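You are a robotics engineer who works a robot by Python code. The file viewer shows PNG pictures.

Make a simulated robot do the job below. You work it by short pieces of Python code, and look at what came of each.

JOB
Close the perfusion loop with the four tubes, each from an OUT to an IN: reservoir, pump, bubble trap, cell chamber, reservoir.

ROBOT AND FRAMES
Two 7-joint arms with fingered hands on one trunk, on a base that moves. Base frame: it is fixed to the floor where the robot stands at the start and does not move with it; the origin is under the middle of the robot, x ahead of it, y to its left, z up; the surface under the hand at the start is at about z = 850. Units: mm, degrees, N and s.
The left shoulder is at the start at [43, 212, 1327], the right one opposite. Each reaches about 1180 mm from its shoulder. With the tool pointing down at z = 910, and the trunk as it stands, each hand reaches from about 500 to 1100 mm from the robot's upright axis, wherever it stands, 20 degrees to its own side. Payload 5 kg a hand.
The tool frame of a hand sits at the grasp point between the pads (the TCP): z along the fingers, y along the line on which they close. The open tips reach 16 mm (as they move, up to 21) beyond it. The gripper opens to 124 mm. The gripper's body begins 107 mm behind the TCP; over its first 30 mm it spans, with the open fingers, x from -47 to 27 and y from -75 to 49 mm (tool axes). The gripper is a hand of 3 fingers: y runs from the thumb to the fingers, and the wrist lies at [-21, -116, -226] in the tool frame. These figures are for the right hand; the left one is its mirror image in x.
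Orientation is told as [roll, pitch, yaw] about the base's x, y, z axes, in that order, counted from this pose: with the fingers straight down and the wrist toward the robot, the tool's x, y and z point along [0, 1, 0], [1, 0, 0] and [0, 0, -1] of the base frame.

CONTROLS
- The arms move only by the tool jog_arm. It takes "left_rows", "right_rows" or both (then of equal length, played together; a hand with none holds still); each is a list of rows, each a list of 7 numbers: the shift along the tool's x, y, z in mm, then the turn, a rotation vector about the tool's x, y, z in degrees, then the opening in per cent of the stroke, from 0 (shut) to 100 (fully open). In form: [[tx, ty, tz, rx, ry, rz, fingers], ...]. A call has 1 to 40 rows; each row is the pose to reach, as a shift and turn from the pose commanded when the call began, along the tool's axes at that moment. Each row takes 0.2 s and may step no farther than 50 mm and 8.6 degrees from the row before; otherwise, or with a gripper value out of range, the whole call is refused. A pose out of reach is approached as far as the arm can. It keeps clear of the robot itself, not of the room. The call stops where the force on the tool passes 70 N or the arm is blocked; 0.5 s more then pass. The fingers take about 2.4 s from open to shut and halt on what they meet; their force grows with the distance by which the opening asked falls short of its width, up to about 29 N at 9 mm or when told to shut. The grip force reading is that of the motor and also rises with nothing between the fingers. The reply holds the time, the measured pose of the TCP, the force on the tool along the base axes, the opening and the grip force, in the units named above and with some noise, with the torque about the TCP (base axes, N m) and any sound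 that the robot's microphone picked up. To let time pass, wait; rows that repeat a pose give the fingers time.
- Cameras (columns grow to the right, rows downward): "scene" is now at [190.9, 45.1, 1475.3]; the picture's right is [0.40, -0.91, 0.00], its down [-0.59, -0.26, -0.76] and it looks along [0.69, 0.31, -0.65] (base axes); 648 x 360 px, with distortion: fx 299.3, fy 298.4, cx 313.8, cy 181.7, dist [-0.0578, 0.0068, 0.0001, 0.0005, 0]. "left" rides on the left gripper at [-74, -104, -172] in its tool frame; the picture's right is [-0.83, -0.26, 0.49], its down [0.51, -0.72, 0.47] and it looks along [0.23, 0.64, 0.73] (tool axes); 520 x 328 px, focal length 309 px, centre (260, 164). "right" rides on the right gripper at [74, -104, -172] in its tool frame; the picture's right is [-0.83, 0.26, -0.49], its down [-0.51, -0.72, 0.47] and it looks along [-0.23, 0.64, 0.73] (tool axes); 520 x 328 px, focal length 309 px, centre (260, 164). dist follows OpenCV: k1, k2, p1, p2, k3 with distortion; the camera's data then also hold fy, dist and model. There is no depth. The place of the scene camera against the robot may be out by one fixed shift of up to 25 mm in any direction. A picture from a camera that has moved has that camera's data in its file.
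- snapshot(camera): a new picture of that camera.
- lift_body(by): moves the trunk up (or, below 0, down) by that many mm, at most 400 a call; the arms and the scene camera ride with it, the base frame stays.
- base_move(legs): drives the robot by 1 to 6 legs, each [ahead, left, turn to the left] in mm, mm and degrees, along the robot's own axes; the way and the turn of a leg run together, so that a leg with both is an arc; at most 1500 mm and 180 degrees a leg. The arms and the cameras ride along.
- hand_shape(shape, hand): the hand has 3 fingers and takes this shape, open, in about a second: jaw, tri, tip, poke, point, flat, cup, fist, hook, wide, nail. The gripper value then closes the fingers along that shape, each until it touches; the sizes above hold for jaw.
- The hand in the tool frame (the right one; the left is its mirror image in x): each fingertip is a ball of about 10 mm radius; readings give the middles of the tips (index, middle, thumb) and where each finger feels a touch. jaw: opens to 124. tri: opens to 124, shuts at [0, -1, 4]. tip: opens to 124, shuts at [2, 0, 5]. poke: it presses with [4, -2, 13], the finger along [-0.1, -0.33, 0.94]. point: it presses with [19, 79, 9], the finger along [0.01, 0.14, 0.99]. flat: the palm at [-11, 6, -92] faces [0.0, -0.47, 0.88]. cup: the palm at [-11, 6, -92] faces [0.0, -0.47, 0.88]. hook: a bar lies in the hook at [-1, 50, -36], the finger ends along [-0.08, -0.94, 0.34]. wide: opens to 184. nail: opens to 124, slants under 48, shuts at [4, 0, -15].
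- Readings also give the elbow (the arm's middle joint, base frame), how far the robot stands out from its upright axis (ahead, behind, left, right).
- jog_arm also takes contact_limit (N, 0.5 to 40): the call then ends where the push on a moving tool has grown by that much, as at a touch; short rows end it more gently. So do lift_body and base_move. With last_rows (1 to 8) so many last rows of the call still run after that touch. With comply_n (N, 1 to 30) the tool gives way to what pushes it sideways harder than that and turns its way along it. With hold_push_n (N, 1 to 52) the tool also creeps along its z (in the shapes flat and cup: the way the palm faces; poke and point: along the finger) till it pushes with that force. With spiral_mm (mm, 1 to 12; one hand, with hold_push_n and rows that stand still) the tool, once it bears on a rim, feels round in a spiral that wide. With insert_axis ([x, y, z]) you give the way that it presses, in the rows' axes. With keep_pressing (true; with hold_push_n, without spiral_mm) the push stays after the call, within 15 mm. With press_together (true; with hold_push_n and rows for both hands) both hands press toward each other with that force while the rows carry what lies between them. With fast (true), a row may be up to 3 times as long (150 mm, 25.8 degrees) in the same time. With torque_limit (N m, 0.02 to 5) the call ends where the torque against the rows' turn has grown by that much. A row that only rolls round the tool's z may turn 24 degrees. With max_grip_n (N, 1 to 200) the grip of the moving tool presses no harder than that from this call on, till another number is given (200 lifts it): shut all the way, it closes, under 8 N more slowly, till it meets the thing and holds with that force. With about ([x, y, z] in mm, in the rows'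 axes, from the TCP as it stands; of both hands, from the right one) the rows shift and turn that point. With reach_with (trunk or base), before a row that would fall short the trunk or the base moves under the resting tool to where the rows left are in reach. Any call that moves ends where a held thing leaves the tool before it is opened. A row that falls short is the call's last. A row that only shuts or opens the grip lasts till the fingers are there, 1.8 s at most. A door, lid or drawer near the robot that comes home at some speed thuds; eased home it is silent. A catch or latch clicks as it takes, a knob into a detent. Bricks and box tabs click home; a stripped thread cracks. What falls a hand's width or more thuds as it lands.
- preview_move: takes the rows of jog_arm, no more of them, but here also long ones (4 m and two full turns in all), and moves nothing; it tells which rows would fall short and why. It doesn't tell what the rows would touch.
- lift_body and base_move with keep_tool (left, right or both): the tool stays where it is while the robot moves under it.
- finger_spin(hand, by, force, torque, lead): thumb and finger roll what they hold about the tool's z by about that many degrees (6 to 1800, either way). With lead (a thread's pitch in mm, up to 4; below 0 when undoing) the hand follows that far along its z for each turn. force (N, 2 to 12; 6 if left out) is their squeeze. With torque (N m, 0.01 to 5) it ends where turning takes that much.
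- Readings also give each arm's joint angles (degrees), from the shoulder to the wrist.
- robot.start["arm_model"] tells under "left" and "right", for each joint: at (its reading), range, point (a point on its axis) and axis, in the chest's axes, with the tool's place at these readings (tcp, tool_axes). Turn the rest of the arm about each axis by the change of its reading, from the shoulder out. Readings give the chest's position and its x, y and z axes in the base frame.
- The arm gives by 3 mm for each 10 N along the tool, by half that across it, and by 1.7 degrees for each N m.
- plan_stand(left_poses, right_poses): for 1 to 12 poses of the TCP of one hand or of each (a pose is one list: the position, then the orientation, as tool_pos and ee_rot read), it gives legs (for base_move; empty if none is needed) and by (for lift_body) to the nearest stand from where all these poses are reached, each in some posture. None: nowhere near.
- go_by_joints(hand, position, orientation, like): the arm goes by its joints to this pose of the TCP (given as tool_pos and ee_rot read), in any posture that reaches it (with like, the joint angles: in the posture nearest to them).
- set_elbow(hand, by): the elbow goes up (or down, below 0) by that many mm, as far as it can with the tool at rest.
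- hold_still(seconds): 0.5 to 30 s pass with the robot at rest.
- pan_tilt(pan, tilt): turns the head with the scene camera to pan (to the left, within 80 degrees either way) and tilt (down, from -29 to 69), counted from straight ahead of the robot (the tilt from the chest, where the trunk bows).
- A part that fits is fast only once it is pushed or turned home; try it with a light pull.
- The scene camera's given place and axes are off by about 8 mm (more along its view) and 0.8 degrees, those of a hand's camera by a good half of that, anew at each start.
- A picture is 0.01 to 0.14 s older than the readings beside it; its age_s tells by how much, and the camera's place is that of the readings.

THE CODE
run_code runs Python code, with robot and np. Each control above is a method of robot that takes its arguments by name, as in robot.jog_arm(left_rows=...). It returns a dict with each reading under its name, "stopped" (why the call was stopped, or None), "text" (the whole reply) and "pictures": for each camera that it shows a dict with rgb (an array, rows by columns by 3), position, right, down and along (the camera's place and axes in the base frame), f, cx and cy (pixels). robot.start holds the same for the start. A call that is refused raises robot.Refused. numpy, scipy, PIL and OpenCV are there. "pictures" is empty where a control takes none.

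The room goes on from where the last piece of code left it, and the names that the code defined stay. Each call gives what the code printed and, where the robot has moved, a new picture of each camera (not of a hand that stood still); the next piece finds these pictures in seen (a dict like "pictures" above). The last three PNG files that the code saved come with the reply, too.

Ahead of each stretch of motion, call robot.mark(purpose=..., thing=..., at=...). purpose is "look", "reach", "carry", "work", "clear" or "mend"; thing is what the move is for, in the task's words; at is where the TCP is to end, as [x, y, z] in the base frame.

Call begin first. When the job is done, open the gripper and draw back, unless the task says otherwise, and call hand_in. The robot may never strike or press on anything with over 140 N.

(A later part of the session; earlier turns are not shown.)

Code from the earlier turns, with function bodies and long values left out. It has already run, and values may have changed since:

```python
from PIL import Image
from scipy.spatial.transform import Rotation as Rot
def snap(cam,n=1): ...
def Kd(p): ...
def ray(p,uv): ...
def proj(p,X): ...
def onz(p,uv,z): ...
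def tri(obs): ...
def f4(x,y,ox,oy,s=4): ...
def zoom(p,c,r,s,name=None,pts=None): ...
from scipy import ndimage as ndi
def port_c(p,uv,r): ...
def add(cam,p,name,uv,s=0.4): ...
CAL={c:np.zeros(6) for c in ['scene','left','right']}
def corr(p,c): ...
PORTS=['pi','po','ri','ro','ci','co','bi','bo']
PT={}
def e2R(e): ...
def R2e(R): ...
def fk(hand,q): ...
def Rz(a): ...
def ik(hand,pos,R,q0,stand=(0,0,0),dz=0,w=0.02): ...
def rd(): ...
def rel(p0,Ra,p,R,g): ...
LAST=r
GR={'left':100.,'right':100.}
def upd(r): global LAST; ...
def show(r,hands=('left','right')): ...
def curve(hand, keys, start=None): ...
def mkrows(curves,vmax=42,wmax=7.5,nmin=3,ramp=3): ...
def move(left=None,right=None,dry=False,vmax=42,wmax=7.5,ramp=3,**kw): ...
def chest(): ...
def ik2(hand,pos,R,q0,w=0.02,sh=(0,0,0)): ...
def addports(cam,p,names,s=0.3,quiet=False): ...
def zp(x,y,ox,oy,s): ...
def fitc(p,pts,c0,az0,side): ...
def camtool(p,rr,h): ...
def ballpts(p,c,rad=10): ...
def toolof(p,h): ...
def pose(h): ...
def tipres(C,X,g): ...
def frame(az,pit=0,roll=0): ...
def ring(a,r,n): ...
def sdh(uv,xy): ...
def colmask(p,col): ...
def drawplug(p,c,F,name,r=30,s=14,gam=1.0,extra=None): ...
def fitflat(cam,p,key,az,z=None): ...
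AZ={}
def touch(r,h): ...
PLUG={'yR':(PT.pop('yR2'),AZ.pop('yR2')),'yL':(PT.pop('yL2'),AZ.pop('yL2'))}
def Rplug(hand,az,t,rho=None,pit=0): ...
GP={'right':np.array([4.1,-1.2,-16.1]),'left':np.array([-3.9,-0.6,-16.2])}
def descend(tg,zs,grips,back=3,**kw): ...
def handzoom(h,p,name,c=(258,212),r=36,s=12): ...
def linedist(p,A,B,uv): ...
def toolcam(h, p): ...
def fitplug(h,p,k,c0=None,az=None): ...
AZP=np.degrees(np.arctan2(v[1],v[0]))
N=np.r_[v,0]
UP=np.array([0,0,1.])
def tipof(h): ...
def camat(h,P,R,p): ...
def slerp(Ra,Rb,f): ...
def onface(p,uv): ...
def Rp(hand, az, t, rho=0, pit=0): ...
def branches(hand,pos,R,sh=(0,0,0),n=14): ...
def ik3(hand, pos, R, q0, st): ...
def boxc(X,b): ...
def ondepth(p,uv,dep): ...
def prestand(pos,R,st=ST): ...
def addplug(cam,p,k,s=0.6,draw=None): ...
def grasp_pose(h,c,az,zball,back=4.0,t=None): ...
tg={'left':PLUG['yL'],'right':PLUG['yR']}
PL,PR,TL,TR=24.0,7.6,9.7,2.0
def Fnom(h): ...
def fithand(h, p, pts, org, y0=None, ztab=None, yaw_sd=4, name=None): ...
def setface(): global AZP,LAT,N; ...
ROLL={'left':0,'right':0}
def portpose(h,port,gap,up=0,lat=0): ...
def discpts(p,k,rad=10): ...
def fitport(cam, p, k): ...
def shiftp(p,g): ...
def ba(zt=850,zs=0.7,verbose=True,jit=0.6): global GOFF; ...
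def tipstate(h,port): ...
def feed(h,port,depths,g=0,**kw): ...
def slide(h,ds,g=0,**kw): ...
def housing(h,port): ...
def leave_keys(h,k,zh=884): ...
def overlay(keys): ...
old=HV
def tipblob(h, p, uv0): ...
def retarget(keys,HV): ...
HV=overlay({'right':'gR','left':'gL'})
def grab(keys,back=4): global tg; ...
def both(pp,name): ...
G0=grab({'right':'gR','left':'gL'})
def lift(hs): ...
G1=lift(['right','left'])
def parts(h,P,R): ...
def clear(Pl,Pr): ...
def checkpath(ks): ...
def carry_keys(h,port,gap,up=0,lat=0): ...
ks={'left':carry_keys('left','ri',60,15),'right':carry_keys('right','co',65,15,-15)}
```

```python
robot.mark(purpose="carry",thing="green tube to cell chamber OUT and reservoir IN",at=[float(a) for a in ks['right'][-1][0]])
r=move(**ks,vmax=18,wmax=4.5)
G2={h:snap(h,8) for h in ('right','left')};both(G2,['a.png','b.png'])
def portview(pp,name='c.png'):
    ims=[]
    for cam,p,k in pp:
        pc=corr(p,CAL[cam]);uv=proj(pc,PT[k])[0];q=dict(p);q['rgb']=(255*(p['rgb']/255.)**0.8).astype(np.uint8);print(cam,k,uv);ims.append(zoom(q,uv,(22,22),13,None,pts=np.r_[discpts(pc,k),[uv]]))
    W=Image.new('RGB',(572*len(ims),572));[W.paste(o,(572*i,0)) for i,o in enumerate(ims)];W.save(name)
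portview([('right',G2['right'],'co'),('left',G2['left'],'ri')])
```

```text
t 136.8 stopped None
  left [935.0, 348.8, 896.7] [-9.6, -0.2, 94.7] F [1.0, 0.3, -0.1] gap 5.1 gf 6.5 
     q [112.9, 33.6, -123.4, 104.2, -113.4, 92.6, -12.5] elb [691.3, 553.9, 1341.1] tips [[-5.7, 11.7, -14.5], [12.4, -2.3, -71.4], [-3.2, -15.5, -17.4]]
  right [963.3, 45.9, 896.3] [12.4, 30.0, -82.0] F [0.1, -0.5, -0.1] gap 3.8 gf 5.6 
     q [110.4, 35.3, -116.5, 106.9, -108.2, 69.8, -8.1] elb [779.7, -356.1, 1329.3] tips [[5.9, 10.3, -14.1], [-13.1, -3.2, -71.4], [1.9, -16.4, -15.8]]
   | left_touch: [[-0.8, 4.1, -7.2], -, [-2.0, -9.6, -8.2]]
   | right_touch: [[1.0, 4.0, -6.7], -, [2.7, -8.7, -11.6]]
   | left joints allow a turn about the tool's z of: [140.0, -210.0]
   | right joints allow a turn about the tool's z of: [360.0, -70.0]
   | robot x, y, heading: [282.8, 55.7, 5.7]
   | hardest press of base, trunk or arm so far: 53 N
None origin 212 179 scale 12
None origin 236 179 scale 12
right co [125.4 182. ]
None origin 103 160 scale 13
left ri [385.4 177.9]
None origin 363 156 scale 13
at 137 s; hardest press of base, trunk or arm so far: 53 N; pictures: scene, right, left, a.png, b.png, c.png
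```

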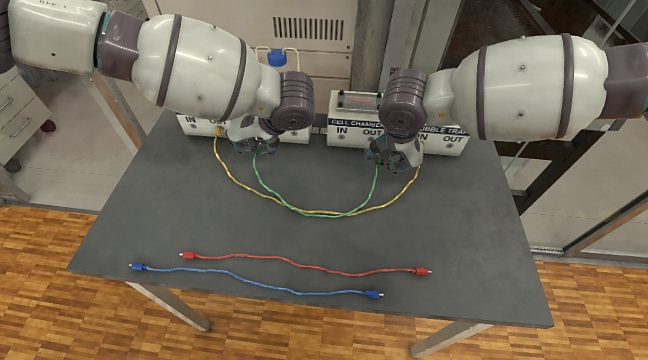

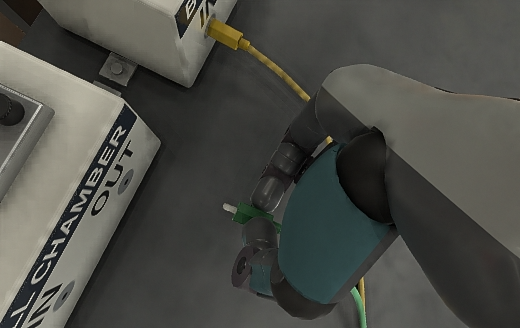

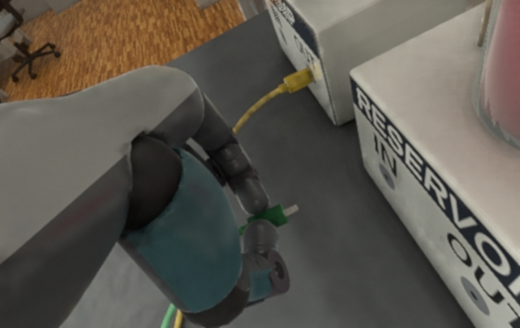

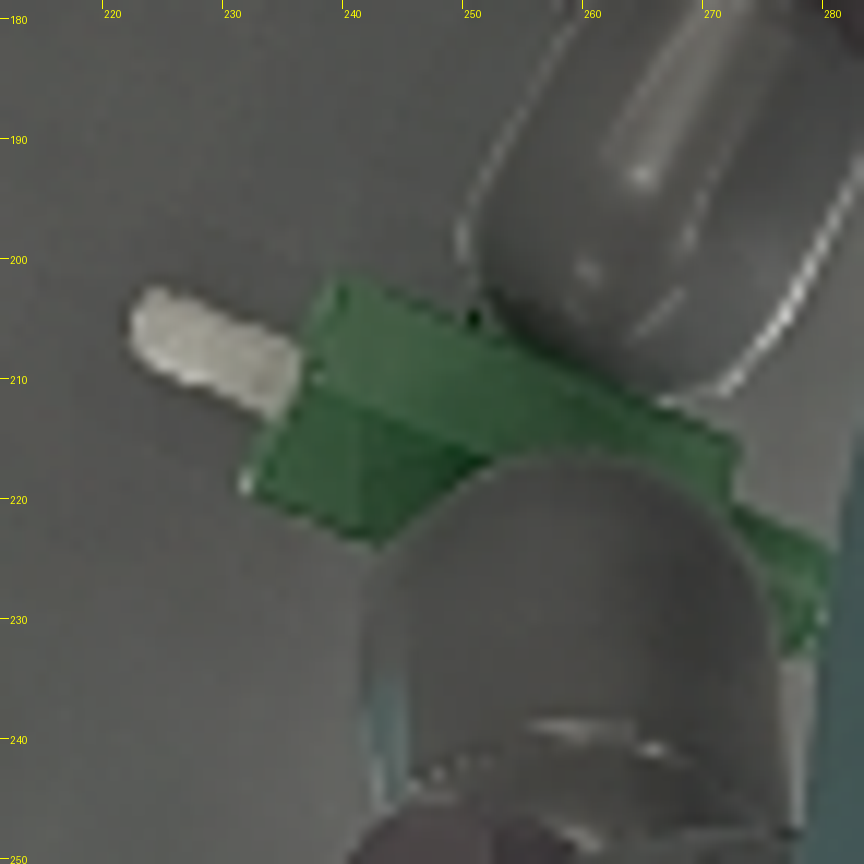

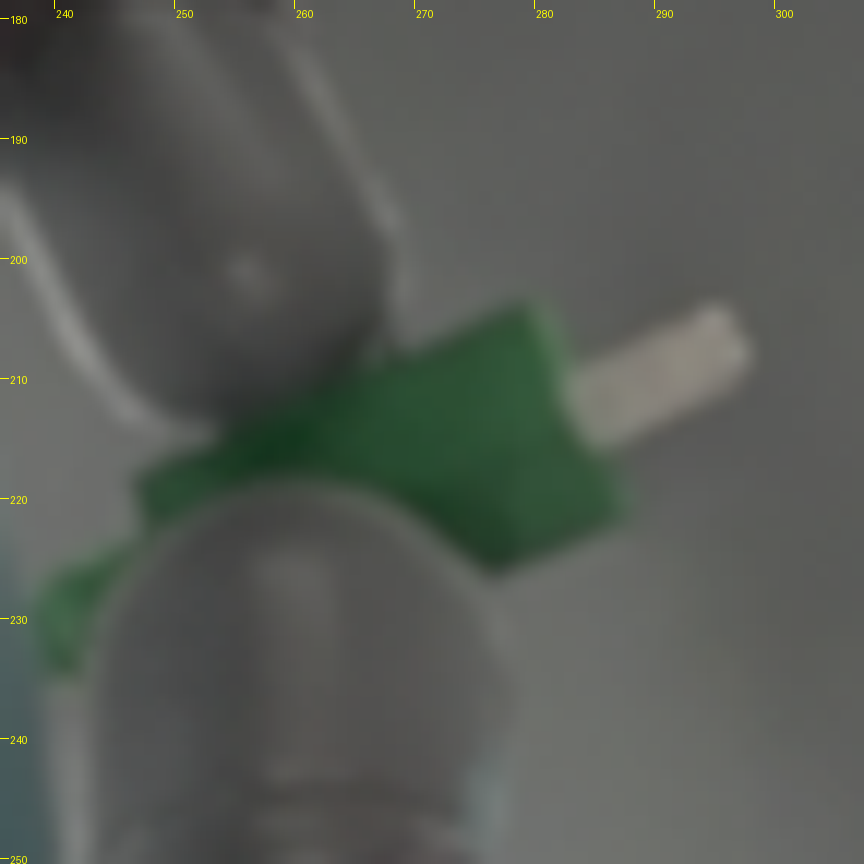

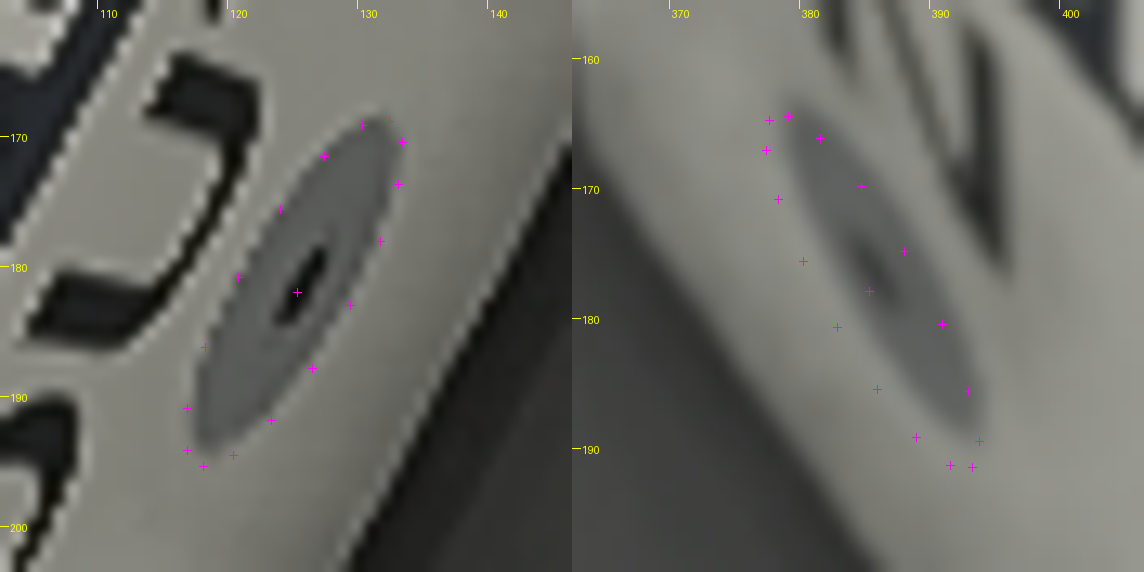

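```python
for cam,k,uv in [('right','co',(125.6,181.4)),('left','ri',(385.9,176.7))]: add(cam,G2[cam],k,uv,0.3)
s=ba(verbose=False);print({k:PT[k].round(1).tolist() for k in PORTS},AZP)
c_=fithand('right',G2['right'],dict(ff=(340,264),fn=(312,380),fm=(240,494),rf=(742,440),tip=(138,313),en=(480,454),em=(380,548)),(212,179,12),y0=-1.7,yaw_sd=1)
d_=fithand('left',G2['left'],dict(ff=(535,295),fm=(637,520),rf=(132,480),tip=(742,330),em=(505,579)),(236,179,12),y0=-1.9,yaw_sd=1)
W=Image.new('RGB',(1224,612));[W.paste(o[2],(612*i,0)) for i,o in enumerate((c_,d_))];W.save('a.png')
INH={'right':c_[:2],'left':d_[:2]};OFF={'left':np.zeros(2),'right':np.zeros(2)}
print(housing('left','ri'),housing('right','co'))
```

```text
{'pi': [1003.4, 564.1, 889.9], 'po': [1011.5, 484.7, 890.0], 'ri': [1025.2, 355.6, 890.0], 'ro': [1033.0, 276.0, 890.0], 'ci': [1046.5, 146.9, 890.0], 'co': [1054.9, 67.5, 890.0], 'bi': [1068.3, -61.7, 890.0], 'bo': [1076.7, -141.1, 890.0]} 5.927274234082914
right centre [ 7.5 -1.5 -6.3] yaw,pitch,roll [ -0.2 -11.2   2.6] sd [0.3 0.5 0.9 0.8 1.7 2.5] rms 0.78 tip [28.7 -1.4 -2.1]
left centre [-8.4 -1.5 -6. ] yaw,pitch,roll [ 0.6 -9.4  0.4] sd [0.3 0.5 0.9 0.9 2.1 5.5] rms 0.78 tip [-29.8  -1.3  -2.5]
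{'r': array([  28.4,  -71.9, 1075.1]), 'c': array([  28.5,  137.8, 1075.1])} {'c': array([  24.2,  -36.4, 1107. ])}
at 137 s; hardest press of base, trunk or arm so far: 53 N; pictures: a.png
```

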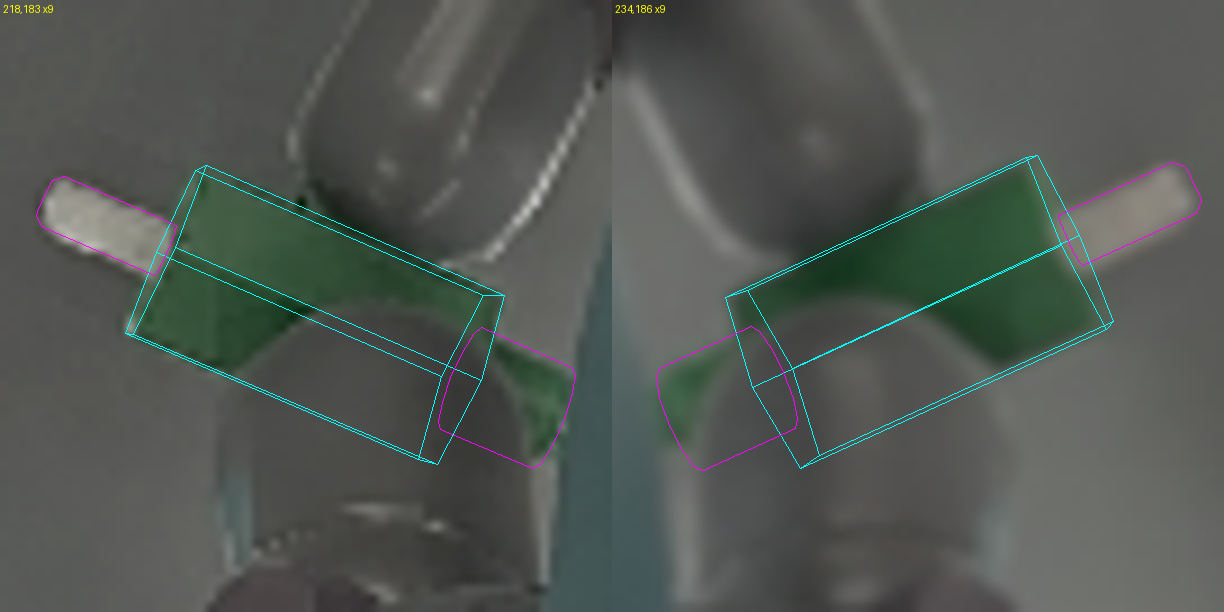

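```python
def setinh(h,o): INH[h]=(o[0]+np.array([0.2*(1 if h=='right' else -1),-0.45,-0.7]),o[1]);OFF[h]=np.zeros(2)
setinh('right',c_);setinh('left',d_)
def appr_keys(h,p,gap=4): return [(*portpose(h,p,22,2),0),(*portpose(h,p,gap),0)]
ks={'left':appr_keys('left','ri'),'right':appr_keys('right','co')};checkpath(ks)
robot.mark(purpose="carry",thing="green tube to cell chamber OUT and reservoir IN",at=[float(a) for a in ks['right'][-1][0]])
r=move(**ks,vmax=12,wmax=3);tipstate('left','ri');tipstate('right','co')
if not r['stopped']:
    robot.mark(purpose="work",thing="green tube into reservoir IN",at=[float(a) for a in portpose('left','ri',-9.7)[0]])
    r=feed('left','ri',[-2.8,-1.6,-.5,.5,1.5,2.5,3.5,4.5,5.5,6.5,7.5],contact_limit=3.5)
    handzoom('left',snap('left',6),'a.png',c=(280,212))
```

```text
hand clearance, span [(76, 303), (72, 300), (69, 297), (66, 295), (64, 293), (62, 291), (61, 290), (61, 289), (60, 289)]
t 138.9 stopped None
  left [990.9, 353.8, 883.3] [-9.6, 0.3, 95.3] F [-0.4, 0.4, 0.8] gap 5.1 gf 6.2 
     q [110.9, 30.6, -122.2, 94.2, -112.8, 89.8, -18.0] elb [706.9, 533.0, 1324.7] tips [[-5.7, 11.7, -14.5], [12.4, -2.3, -71.4], [-3.2, -15.5, -17.4]]
  right [1024.1, 66.8, 882.2] [11.6, 30.0, -83.4] F [-0.6, 0.2, 0.0] gap 3.8 gf 6.3 
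     q [108.6, 30.1, -115.2, 95.2, -104.3, 68.5, -14.1] elb [795.7, -313.4, 1308.9] tips [[5.9, 10.3, -14.1], [-13.1, -3.2, -71.4], [1.9, -16.4, -15.8]]
   | left_touch: [[-2.5, 3.4, -7.3], -, [-2.1, -9.6, -8.3]]
   | right_touch: [[1.0, 3.6, -6.9], -, [2.5, -8.0, -10.4]]
   | left joints allow a turn about the tool's z of: [130.0, -220.0]
   | right joints allow a turn about the tool's z of: [360.0, -70.0]
   | robot x, y, heading: [282.8, 55.7, 5.7]
   | hardest press of base, trunk or arm so far: 53 N
left ri tip depth,lat,up [-5.4 -0.6 -0.5] axis yaw,pitch [0.  0.1]
right co tip depth,lat,up [-4.3  1.5  0.6] axis yaw,pitch [0.4 0.2]
t 141.3 stopped stopped in row 10 (left hand): the force on the tool changed by as much as was asked; the commanded pose now lies on the row's line, as far along as the tool got
  left [999.5, 356.0, 883.9] [-9.6, -0.1, 95.3] F [-0.5, -1.4, -0.3] gap 4.0 gf 12.3 
     q [110.7, 29.9, -122.1, 92.6, -112.8, 89.8, -19.0] elb [707.8, 531.5, 1325.9] tips [[-5.7, 11.7, -14.5], [12.4, -2.3, -71.4], [-3.2, -15.5, -17.4]]
   | left_touch: [[-2.8, 4.5, -8.1], -, [-3.5, -7.1, -7.5]]
   | right_touch: [[1.7, 3.9, -6.9], -, [3.1, -7.7, -10.4]]
   | left joints allow a turn about the tool's z of: [130.0, -210.0]
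   | robot x, y, heading: [282.8, 55.7, 5.7]
   | hardest press of base, trunk or arm so far: 53 N
   | stopped in row 10 (left hand): the force on the tool changed by as much as was asked; the commanded pose now lies on the row's line, as far along as the tool got
F along,lat,up [-0.6 -1.3 -0.3]
left ri tip depth,lat,up [4.5 0.4 1.7] axis yaw,pitch [-0.  0.]
a.png origin 244 176 scale 12
at 141 s; hardest press of base, trunk or arm so far: 53 N; pictures: scene, right, left, a.png
```

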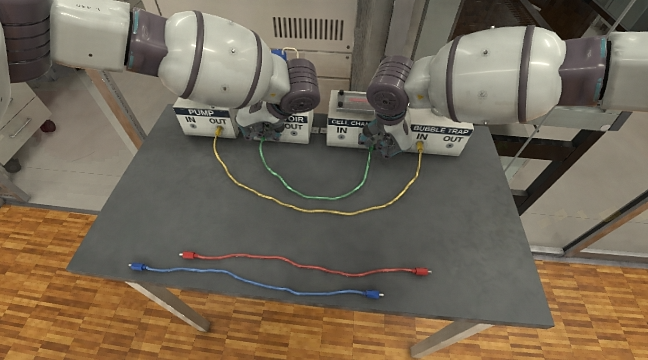

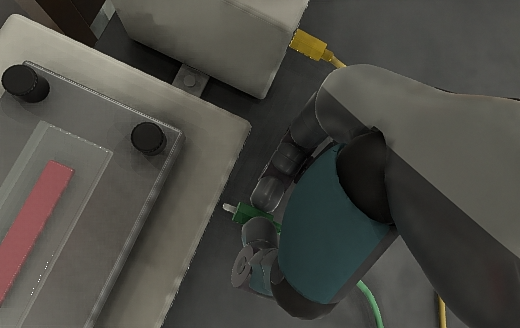

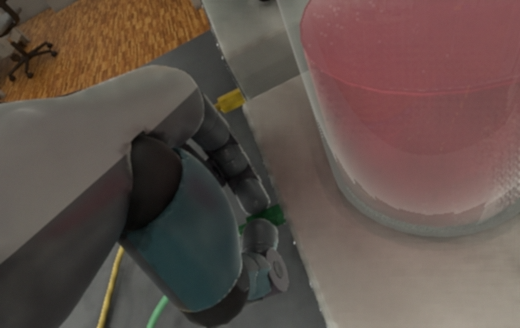

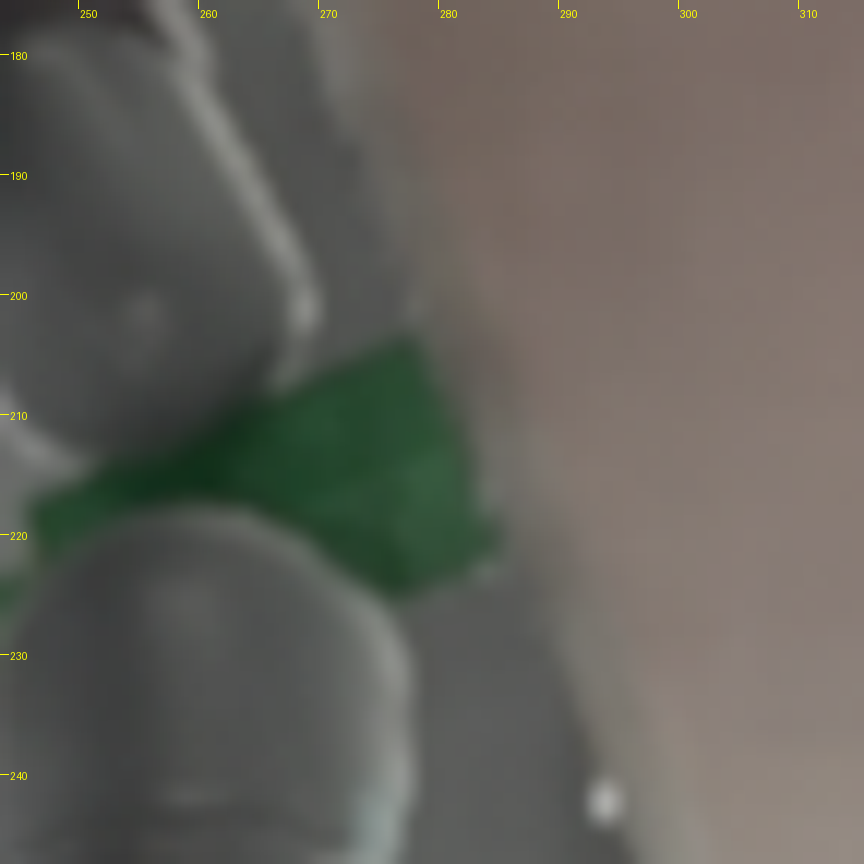

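```python
def heard(r): return [l for l in r['text'].split('\n') if 'heard' in l]
def home(h,port,d0):
    r=feed(h,port,list(np.arange(d0+1,15.3,1.0))+[15.3],contact_limit=14);return r
def pull(h,port,d=7.5):
    robot.mark(purpose="work",thing="light pull on the plug in "+NAME[port],at=[float(a) for a in pose(h)[0]-N*3])
    r=slide(h,[-2.5,-5,-d+.7,-d,-d,-d]);tipstate(h,port);return r,np.array(r[h+'_mean force'])@N
NAME=dict(pi='pump IN',po='pump OUT',ri='reservoir IN',ro='reservoir OUT',ci='cell chamber IN',co='cell chamber OUT',bi='bubble trap IN',bo='bubble trap OUT')
OFF['left']=np.array([0.,0.8])
r=home('left','ri',4.5)
if heard(r): r,F=pull('left','ri')
```

```text
t 144.0 stopped None
  left [1008.4, 356.0, 882.2] [-9.0, -0.1, 95.3] F [-8.0, -1.3, -0.2] gap 4.8 gf 13.9 
     q [110.4, 29.3, -121.9, 90.6, -112.2, 89.6, -20.6] elb [712.9, 522.2, 1325.5] tips [[-5.7, 11.7, -14.5], [13.3, -2.2, -71.9], [-1.6, -14.3, -17.3]]
   | left_touch: [[-3.0, 4.2, -9.1], -, [-2.6, -7.5, -8.6]]
   | right_touch: [[1.5, 2.4, -7.2], -, [2.8, -7.5, -10.3]]
   | left joints allow a turn about the tool's z of: [130.0, -210.0]
   | robot x, y, heading: [282.8, 55.7, 5.7]
   | heard: snap
   | hardest press of base, trunk or arm so far: 53 N
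F along,lat,up [-8.1 -0.5 -0.2]
left ri tip depth,lat,up [13.6  1.3 -1.2] axis yaw,pitch [ 0.1 -0.3]
t 145.6 None F along,lat,up [5.1 0.3 0.2] gap 4.1 gf 14.0 []
left ri tip depth,lat,up [ 9.  -0.6 -0.3] axis yaw,pitch [ 0.1 -0.3]
at 146 s; hardest press of base, trunk or arm so far: 53 N; pictures: scene, left
```

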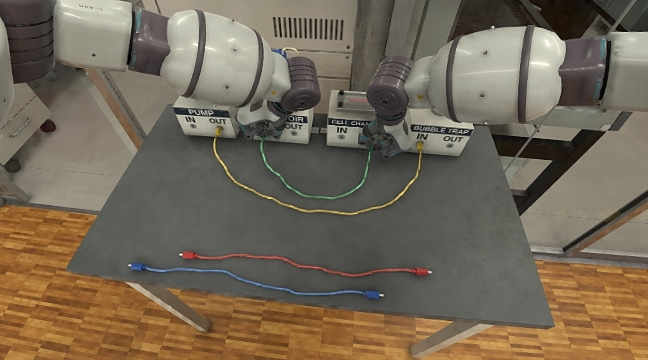

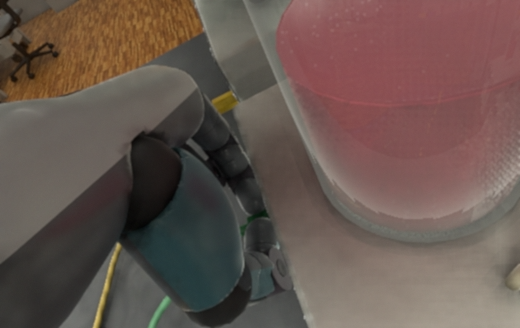

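```python
def release(h,port,g=21):
    robot.mark(purpose="clear",thing="plug in "+NAME[port],at=[float(a) for a in pose(h)[0]+N*2])
    P,R=pose(h);r=upd(robot.jog_arm(**{h+'_rows':[rel(P,R,P+N*d,R,gg) for d,gg in ((1.2,6),(2,g*.65),(2,g))]}));GR[h]=g;print('released',r['stopped'],heard(r),r[h+'_finger_gap'],r.get(h+'_touch'));return r
def start_in(h,port):
    robot.mark(purpose="work",thing="plug into "+NAME[port],at=[float(a) for a in portpose(h,port,-9.7)[0]])
    r=feed(h,port,[-2.8,-1.6,-.5,.5,1.5,2.5,3.5,4.5,5.5,6.5,7.5],contact_limit=3.5)
    handzoom(h,snap(h,6),'a.png',c=(280,212) if h=='left' else (240,210));return r
r=release('left','ri');r=start_in('right','co')
```

```text
released None [] 26.0 None
t 149.7 stopped stopped in row 9 (right hand): the force on the tool changed by as much as was asked; the commanded pose now lies on the row's line, as far along as the tool got
  right [1029.6, 67.7, 882.6] [11.8, 30.0, -83.9] F [-1.7, 0.6, -1.1] gap 3.7 gf 12.6 
     q [108.4, 29.8, -115.0, 94.1, -104.1, 68.5, -14.4] elb [797.2, -314.2, 1311.9] tips [[5.9, 10.3, -14.1], [-13.1, -3.2, -71.4], [1.9, -16.4, -15.8]]
   | right_touch: [[3.4, 4.7, -6.8], -, [3.6, -8.6, -7.6]]
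   | right joints allow a turn about the tool's z of: [360.0, -70.0]
   | robot x, y, heading: [282.8, 55.7, 5.7]
   | hardest press of base, trunk or arm so far: 53 N
   | stopped in row 9 (right hand): the force on the tool changed by as much as was asked; the commanded pose now lies on the row's line, as far along as the tool got
F along,lat,up [-1.6  0.8 -1.1]
right co tip depth,lat,up [ 2.8 -0.5  0.4] axis yaw,pitch [-0.2  0.3]
a.png origin 204 174 scale 12
at 150 s; hardest press of base, trunk or arm so far: 53 N; pictures: scene, right, left, a.png
```

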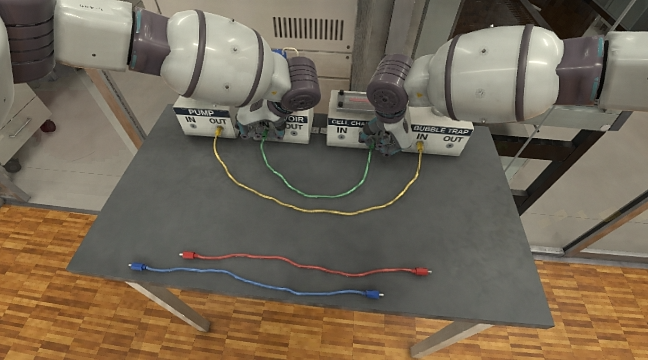

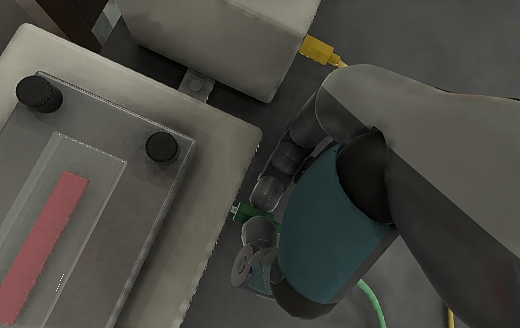

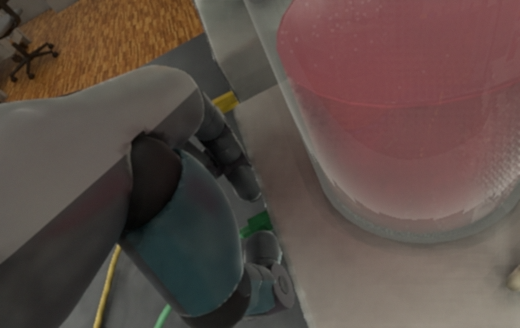

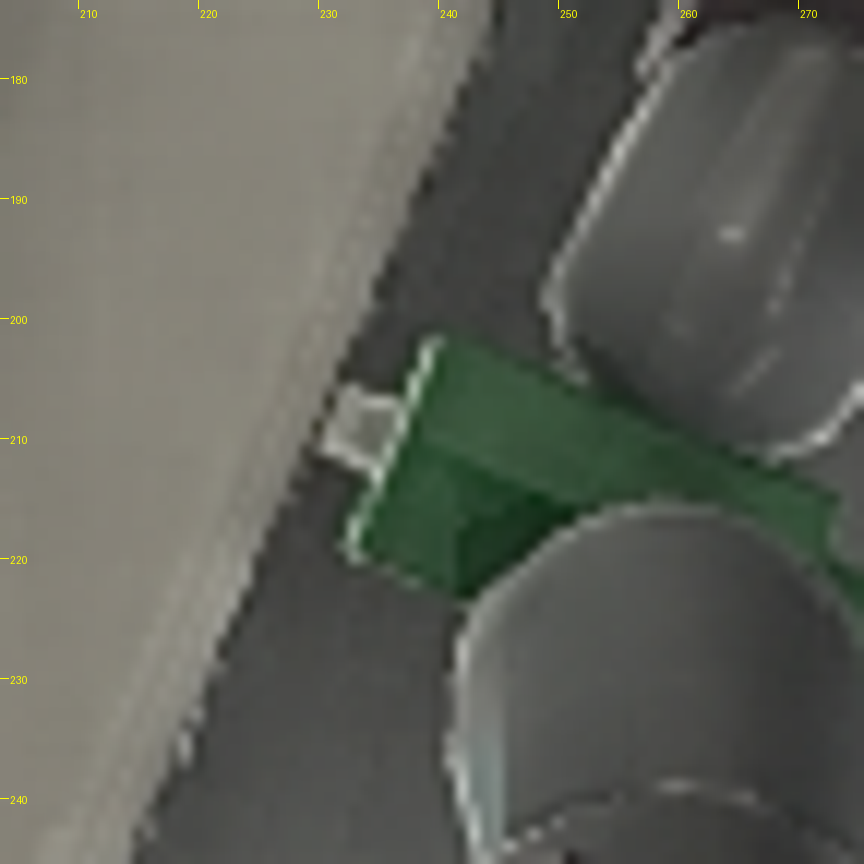

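```python
OFF['right']=np.array([0.,-0.4])
r=home('right','co',2.8)
if heard(r): r,F=pull('right','co',7.0)
```

```text
t 152.7 stopped None
  right [1038.4, 67.4, 881.6] [11.1, 29.8, -83.6] F [-11.1, -0.6, 0.1] gap 4.1 gf 13.9 
     q [108.0, 29.2, -114.6, 91.9, -103.0, 68.6, -16.7] elb [801.4, -306.9, 1310.3] tips [[5.9, 10.3, -14.1], [-13.1, -3.2, -71.4], [1.2, -14.9, -16.8]]
   | right_touch: [[3.0, 4.2, -8.3], -, [1.8, -8.4, -9.8]]
   | right joints allow a turn about the tool's z of: [360.0, -80.0]
   | robot x, y, heading: [282.8, 55.7, 5.7]
   | heard: snap
   | hardest press of base, trunk or arm so far: 53 N
F along,lat,up [-11.1   0.5   0.1]
right co tip depth,lat,up [12.  -0.2 -1.1] axis yaw,pitch [ 0.3 -0.1]
t 154.0 None F along,lat,up [ 0.9  0.1 -0.1] gap 4.6 gf 7.1 []
right co tip depth,lat,up [10.4 -0.6 -0.9] axis yaw,pitch [ 0.4 -0.2]
at 154 s; hardest press of base, trunk or arm so far: 53 N; pictures: scene, right
```

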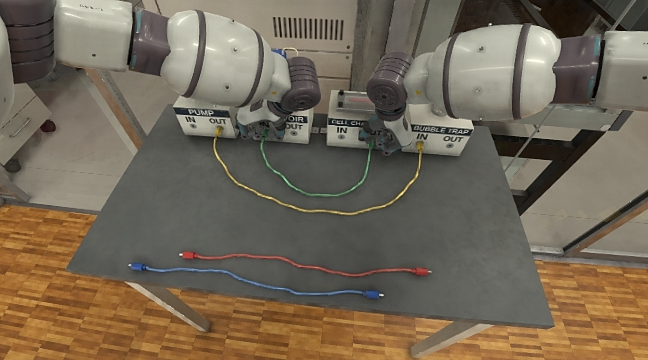

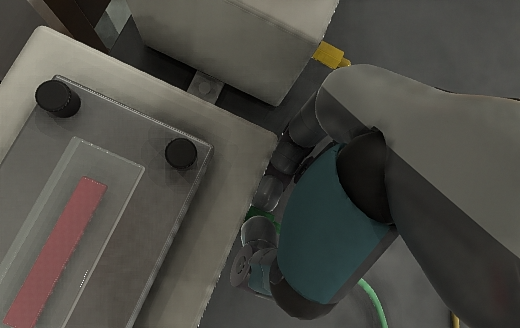

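```python
r=slide('right',[-1,-2,-2,-2]);tipstate('right','co');F=np.array(r['right_mean force'])@N
S31=snap('scene',8)
for k in ['rL','rR','bL','bR']:
    c,a,dl=fitflat('scene',S31,k,AZ[k]);print(k,c-PT[k],round(a,1),round(AZ[k],1))
for h,k,p in (('right','rR',HV['right']),('right','rR',G1['right']),('left','bL',HV['left']),('left','bL',G1['left'])):
    c,a,dl=fitflat(h,p,k,AZ[k]);print(h,k,c-PT[k],round(a,1),round(AZ[k],1))
```

```text
t 155.1 None F along,lat,up [3.  0.8 0.3] gap 4.0 gf 14.0 []
right co tip depth,lat,up [ 8.8  0.7 -0.9] axis yaw,pitch [ 0.4 -0.2]
rL [0.1 0.  0. ] 96.9 97.7
rR [0.7 1.4 0. ] -81.9 -81.6
bL [ 0.5 -0.1  0. ] 94.4 96.8
bR [0.8 0.4 0. ] -84.0 -82.8
right rR [-1.4 -1.5  0. ] -82.3 -81.6
right rR [-0.1 -0.6  0. ] -81.9 -81.6
left bL [-1.2  1.6  0. ] 95.3 96.8
left bL [-0.6  1.2  0. ] 97.1 96.8
at 155 s; hardest press of base, trunk or arm so far: 53 N; pictures: scene
```

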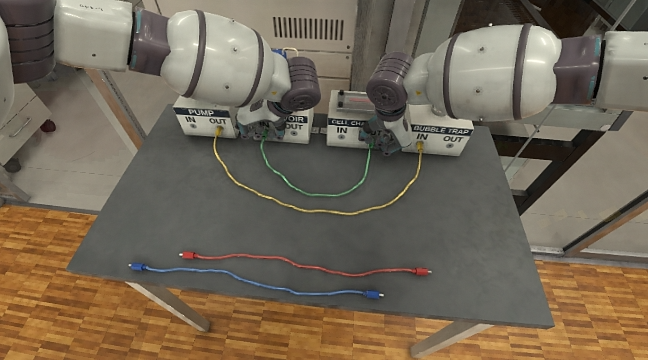

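```python
pc=corr(S31,CAL['scene']);M=colmask(S31,'b')
for u in (165,175,185,195,205):
    v=255+np.argmax(M[255:285,u]);print(onz(pc,(u,v),853))
r=release('right','co')
PLUG['rL']=(PT['rL']+[-.5,.5,0],97.3);PLUG['rR']=(PT['rR']+[-.5,-.5,0],-81.9)
def leave_keys(h,k,zh=884):
    P,R=pose(h);Pe,Re=grasp_pose(h,*PLUG[k],zh);Q=P-75*N+55*UP;Q[1]+=0.3*(Pe[1]-P[1]);up=R@np.array([0,0,-1.])
    return [(P-10*N+32*up,R,21),(Q,slerp(R,Re,.12),21),(np.r_[Pe[:2]+(Q-Pe)[:2]*.1,Q[2]-15],slerp(R,Re,.95),21),(Pe,Re,21)]
ks={'left':leave_keys('left','rL'),'right':leave_keys('right','rR')};checkpath(ks)
move(**ks,dry=True)
robot.mark(purpose="reach",thing="red tube, both plugs",at=[float(a) for a in ks['right'][-1][0]])
r=move(**ks,vmax=36,wmax=7.5)
HV=overlay({'right':'rR','left':'rL'})
```

```text
[609.5 448.8 853. ]
[618.5 429.8 853. ]
[623.5 408.8 853. ]
[626.3 386.9 853. ]
[629.2 365.1 853. ]
released None [] 26.0 None
hand clearance, span [(59, 288), (69, 301), (76, 315), (80, 331), (76, 357), (82, 395), (127, 438), (188, 469), (226, 487)]
17 rows every row is in reach
left fingertips at the last pose, as now bent (base frame): [[631.0, 409.0, 883.0], [661.0, 387.0, 921.0], [678.0, 413.0, 885.0]]
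right fingertips at the last pose, as now bent (base frame): [[699.0, -76.0, 883.0], [722.0, -48.0, 920.0], [745.0, -68.0, 883.0]]
t 160.8 stopped None
  left [654.2, 410.3, 868.0] [-12.2, 0.0, -173.0] F [0.7, 0.1, -0.7] gap 26.3 gf 0.1 
     q [103.1, 56.5, -116.6, 117.7, -78.6, 91.1, 64.7] elb [551.3, 681.8, 1280.2] tips [[-4.4, 22.6, -13.9], [13.3, -3.6, -56.1], [-2.7, -23.8, -17.9]]
  right [721.9, -72.1, 867.3] [11.9, -0.2, -172.2] F [0.1, 0.0, 0.5] gap 26.1 gf 0.0 
     q [105.1, 38.3, -118.4, 114.2, -71.6, 84.9, 72.5] elb [764.4, -378.7, 1287.3] tips [[3.2, 23.0, -15.0], [-11.9, -4.1, -57.3], [1.9, -23.1, -15.9]]
   | left joints allow a turn about the tool's z of: [140.0, -110.0]
   | right joints allow a turn about the tool's z of: [100.0, -190.0]
   | robot x, y, heading: [282.8, 55.7, 5.7]
   | hardest press of base, trunk or arm so far: 53 N
at 161 s; hardest press of base, trunk or arm so far: 53 N; pictures: scene, right, left, a.png
```

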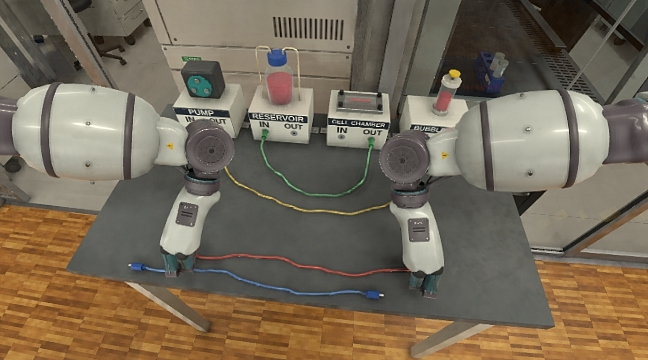

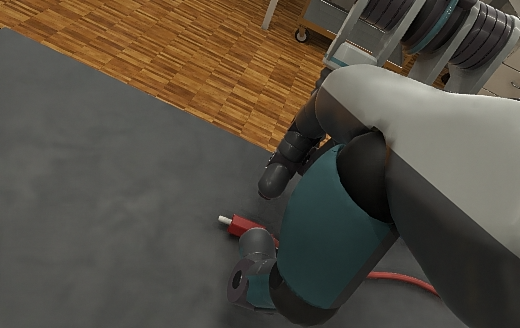

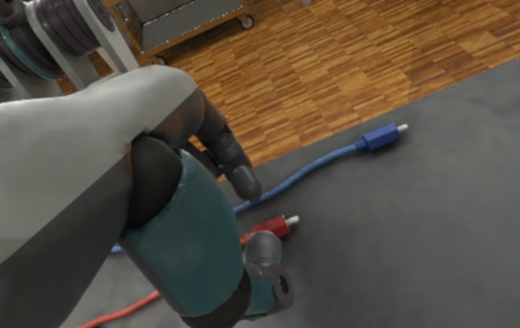

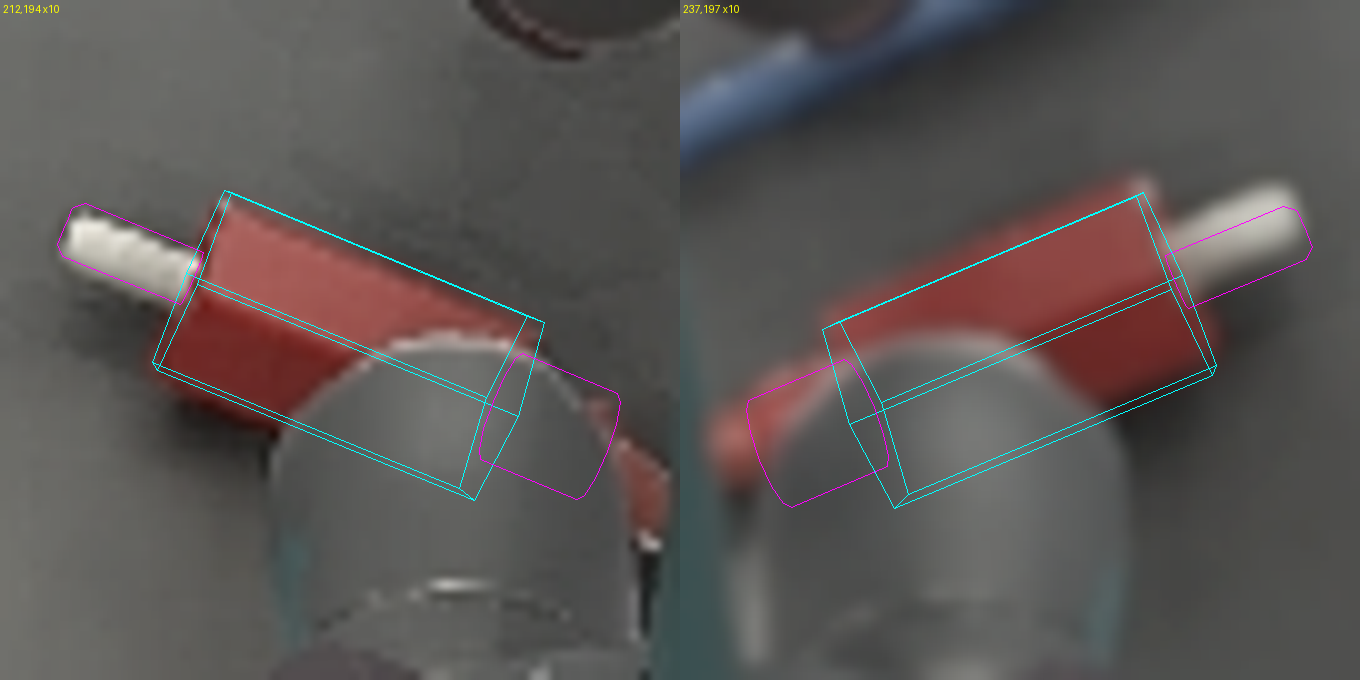

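```python
retarget({'right':'rR','left':'rL'},HV)
for k in ('rL','rR'): PLUG[k]=(0.65*PLUG[k][0]+0.35*PT[k],PLUG[k][1])
def grab(keys,back=4,op={}):
    zs=[879,874,870,867,865.5,864,863,862,861,860,859,858,857];rows={}
    for h,k in keys.items():
        P,R=pose(h);rows[h+'_rows']=[rel(P,R,*grasp_pose(h,*PLUG[k],z,back=back),op.get(h,21)) for z in zs]
    r=upd(robot.jog_arm(**rows,contact_limit=3));print(r['stopped'])
    for h in keys: P,R=pose(h);print(h,P+R@GP[h],r.get(h+'_touch'),r[h+'_finger_gap'])
    if max((pose(h)[0]+pose(h)[1]@GP[h])[2] for h in keys)>864: print('stopped high');return None
    r=upd(robot.jog_arm(**{h+'_rows':[[0,0,0,0,0,0,op.get(h,21)]]+[[0,0,0,0,0,0,0]]*5 for h in keys},max_grip_n=5,hold_push_n=3));show(r,list(keys))
    for h in keys: GR[h]=0;P,R=pose(h);print(h,P+R@GP[h])
    return {h:snap(h,4) for h in keys}
PLUG['rL']=(PLUG['rL'][0]+[1.0,0.1,0],PLUG['rL'][1])
robot.mark(purpose="reach",thing="red tube, both plugs",at=[722,-72,845])
G0=grab({'right':'rR','left':'rL'},op={'left':16})
if G0: both(G0,['a.png','b.png'])
```

```text
rR shift [0.3 0.1 0. ]
rL shift [-2.1  0.4  0. ]
stopped in row 11 (left hand): the force on the tool changed by as much as was asked; the commanded pose now lies on the row's line, as far along as the tool got
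right [722.1 -73.4 860.4] [None, None, [-1.9, -15.9, -5.8]] 26.0
left [654.  410.4 862.7] None 20.0
t 166.4 stopped None
  right [720.8, -72.8, 843.9] [12.1, 0.2, -172.1] F [0.3, 0.0, 3.7] gap 8.2 gf 4.9 
     q [103.4, 37.6, -119.0, 112.9, -73.5, 83.8, 72.2] elb [764.7, -373.3, 1273.8] tips [[5.9, 12.0, -14.2], [-12.0, -3.2, -68.2], [3.1, -17.2, -17.4]]
  left [651.7, 409.9, 845.0] [-11.6, -0.2, -172.5] F [-0.4, 0.9, 3.8] gap 7.8 gf 4.7 
     q [101.9, 55.7, -117.9, 116.3, -79.4, 88.7, 64.1] elb [557.4, 676.5, 1278.3] tips [[-5.1, 12.2, -14.6], [12.1, -3.5, -68.3], [-3.2, -15.5, -17.3]]
   | left_mean force: [-1.06, 0.02, 3.04]
   | left_touch: [[-4.9, 6.8, -10.9], -, [-2.1, -8.3, -12.0]]
   | right_mean force: [0.04, 0.39, 1.67]
   | right_touch: [[4.6, 4.4, -10.4], -, [2.1, -9.4, -12.3]]
   | left joints allow a turn about the tool's z of: [150.0, -110.0]
   | right joints allow a turn about the tool's z of: [100.0, -180.0]
   | robot x, y, heading: [282.8, 55.7, 5.7]
   | hardest press of base, trunk or arm so far: 53 N
right [722.  -73.8 859.9]
left [653.7 409.8 863.1]
None origin 212 179 scale 12
None origin 236 179 scale 12
at 166 s; hardest press of base, trunk or arm so far: 53 N; pictures: scene, right, left, a.png, b.png
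```

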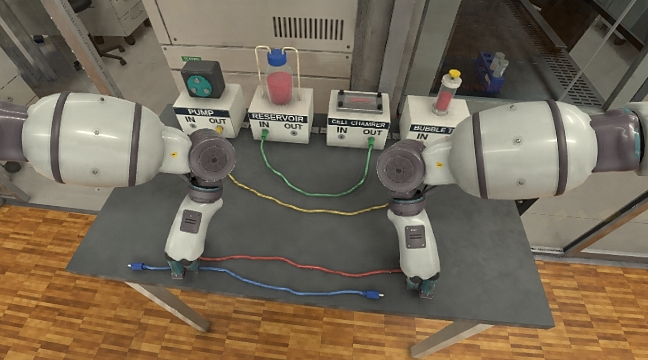

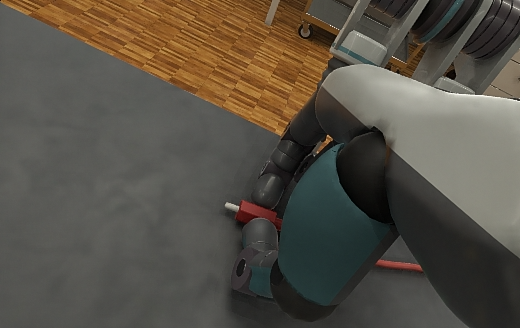

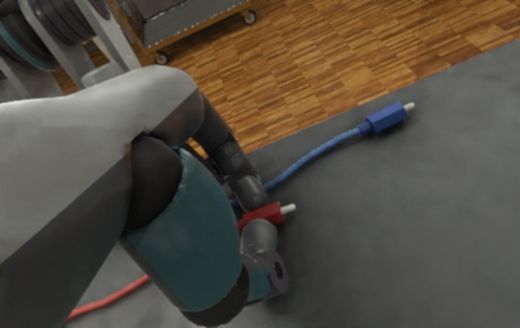

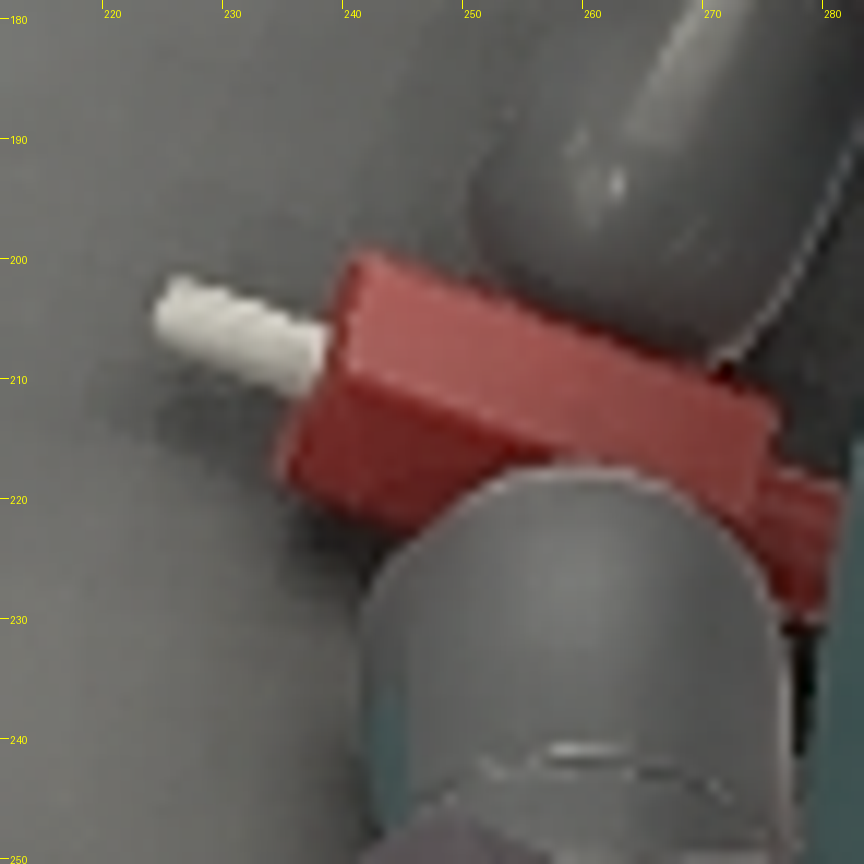

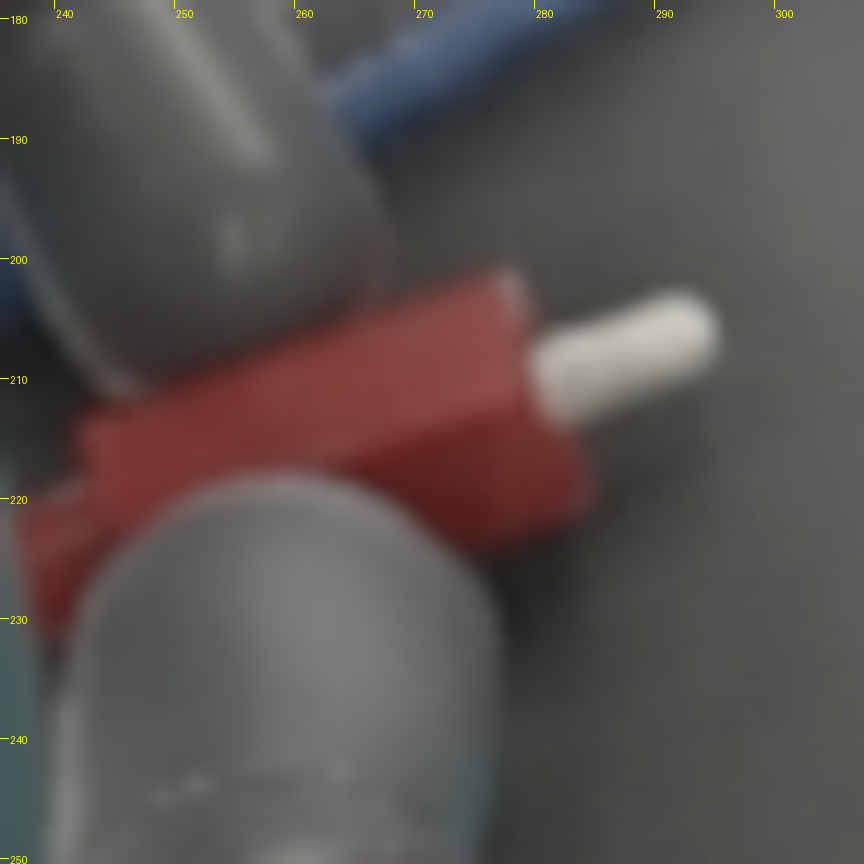

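```python
robot.mark(purpose="carry",thing="red tube",at=[722,-66,869])
G1=lift(['right','left'])
ok=not LAST['stopped'] and min(LAST['left_finger_gap'],LAST['right_finger_gap'])>3
ROLL.update(left=-30,right=-5)
ks={'left':carry_keys('left','ci',65,20,10),'right':carry_keys('right','bo',60,20,-5)};checkpath(ks);move(**ks,dry=True,vmax=20,wmax=4.5)
print(clear(portpose('left','ci',-12),portpose('right','bo',-12)),housing('left','ci'),housing('right','bo'))
both(G1,['a.png','b.png'])
```

```text
t 168.3 stopped None
  right [721.4, -66.8, 869.0] [12.0, 0.2, -172.0] F [-0.3, -0.4, -0.9] gap 5.0 gf 6.3 
     q [104.9, 37.7, -117.7, 114.2, -71.8, 85.2, 73.2] elb [767.2, -372.1, 1285.8] tips [[6.0, 11.4, -14.1], [-11.7, -2.9, -70.3], [3.4, -15.4, -16.9]]
  left [653.8, 402.4, 869.6] [-11.6, -0.1, -172.5] F [-1.3, -0.1, -1.1] gap 4.7 gf 14.3 
     q [103.5, 56.2, -116.6, 118.2, -77.9, 90.4, 65.5] elb [552.1, 676.3, 1284.9] tips [[-6.3, 12.4, -14.1], [11.3, -3.1, -68.7], [-3.0, -14.4, -17.6]]
   | left_touch: [[-1.7, 5.3, -8.7], -, [-3.1, -7.5, -10.3]]
   | right_touch: [[1.3, 4.3, -8.2], -, [3.6, -9.0, -9.8]]
   | left joints allow a turn about the tool's z of: [140.0, -110.0]
   | right joints allow a turn about the tool's z of: [100.0, -250.0]
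   | robot x, y, heading: [282.8, 55.7, 5.7]
   | hardest press of base, trunk or arm so far: 53 N
hand clearance, span [(216, 475), (167, 450), (125, 425), (92, 401), (72, 377), (68, 355), (73, 335), (83, 318), (94, 304)]
26 rows every row is in reach
left fingertips at the last pose, as now bent (base frame): [[954.0, 163.0, 909.0], [926.0, 174.0, 961.0], [953.0, 142.0, 924.0]]
right fingertips at the last pose, as now bent (base frame): [[994.0, -167.0, 918.0], [964.0, -161.0, 970.0], [987.0, -141.0, 922.0]]
79.32496053312747 {'c': array([  28.1,   35.7, 1105.3])} {'c': array([  24.3, -155.2, 1084.4]), 'b': array([  24.1,   54.6, 1084.4])}
None origin 212 179 scale 12
None origin 236 179 scale 12
at 168 s; hardest press of base, trunk or arm so far: 53 N; pictures: scene, right, left, a.png, b.png
```

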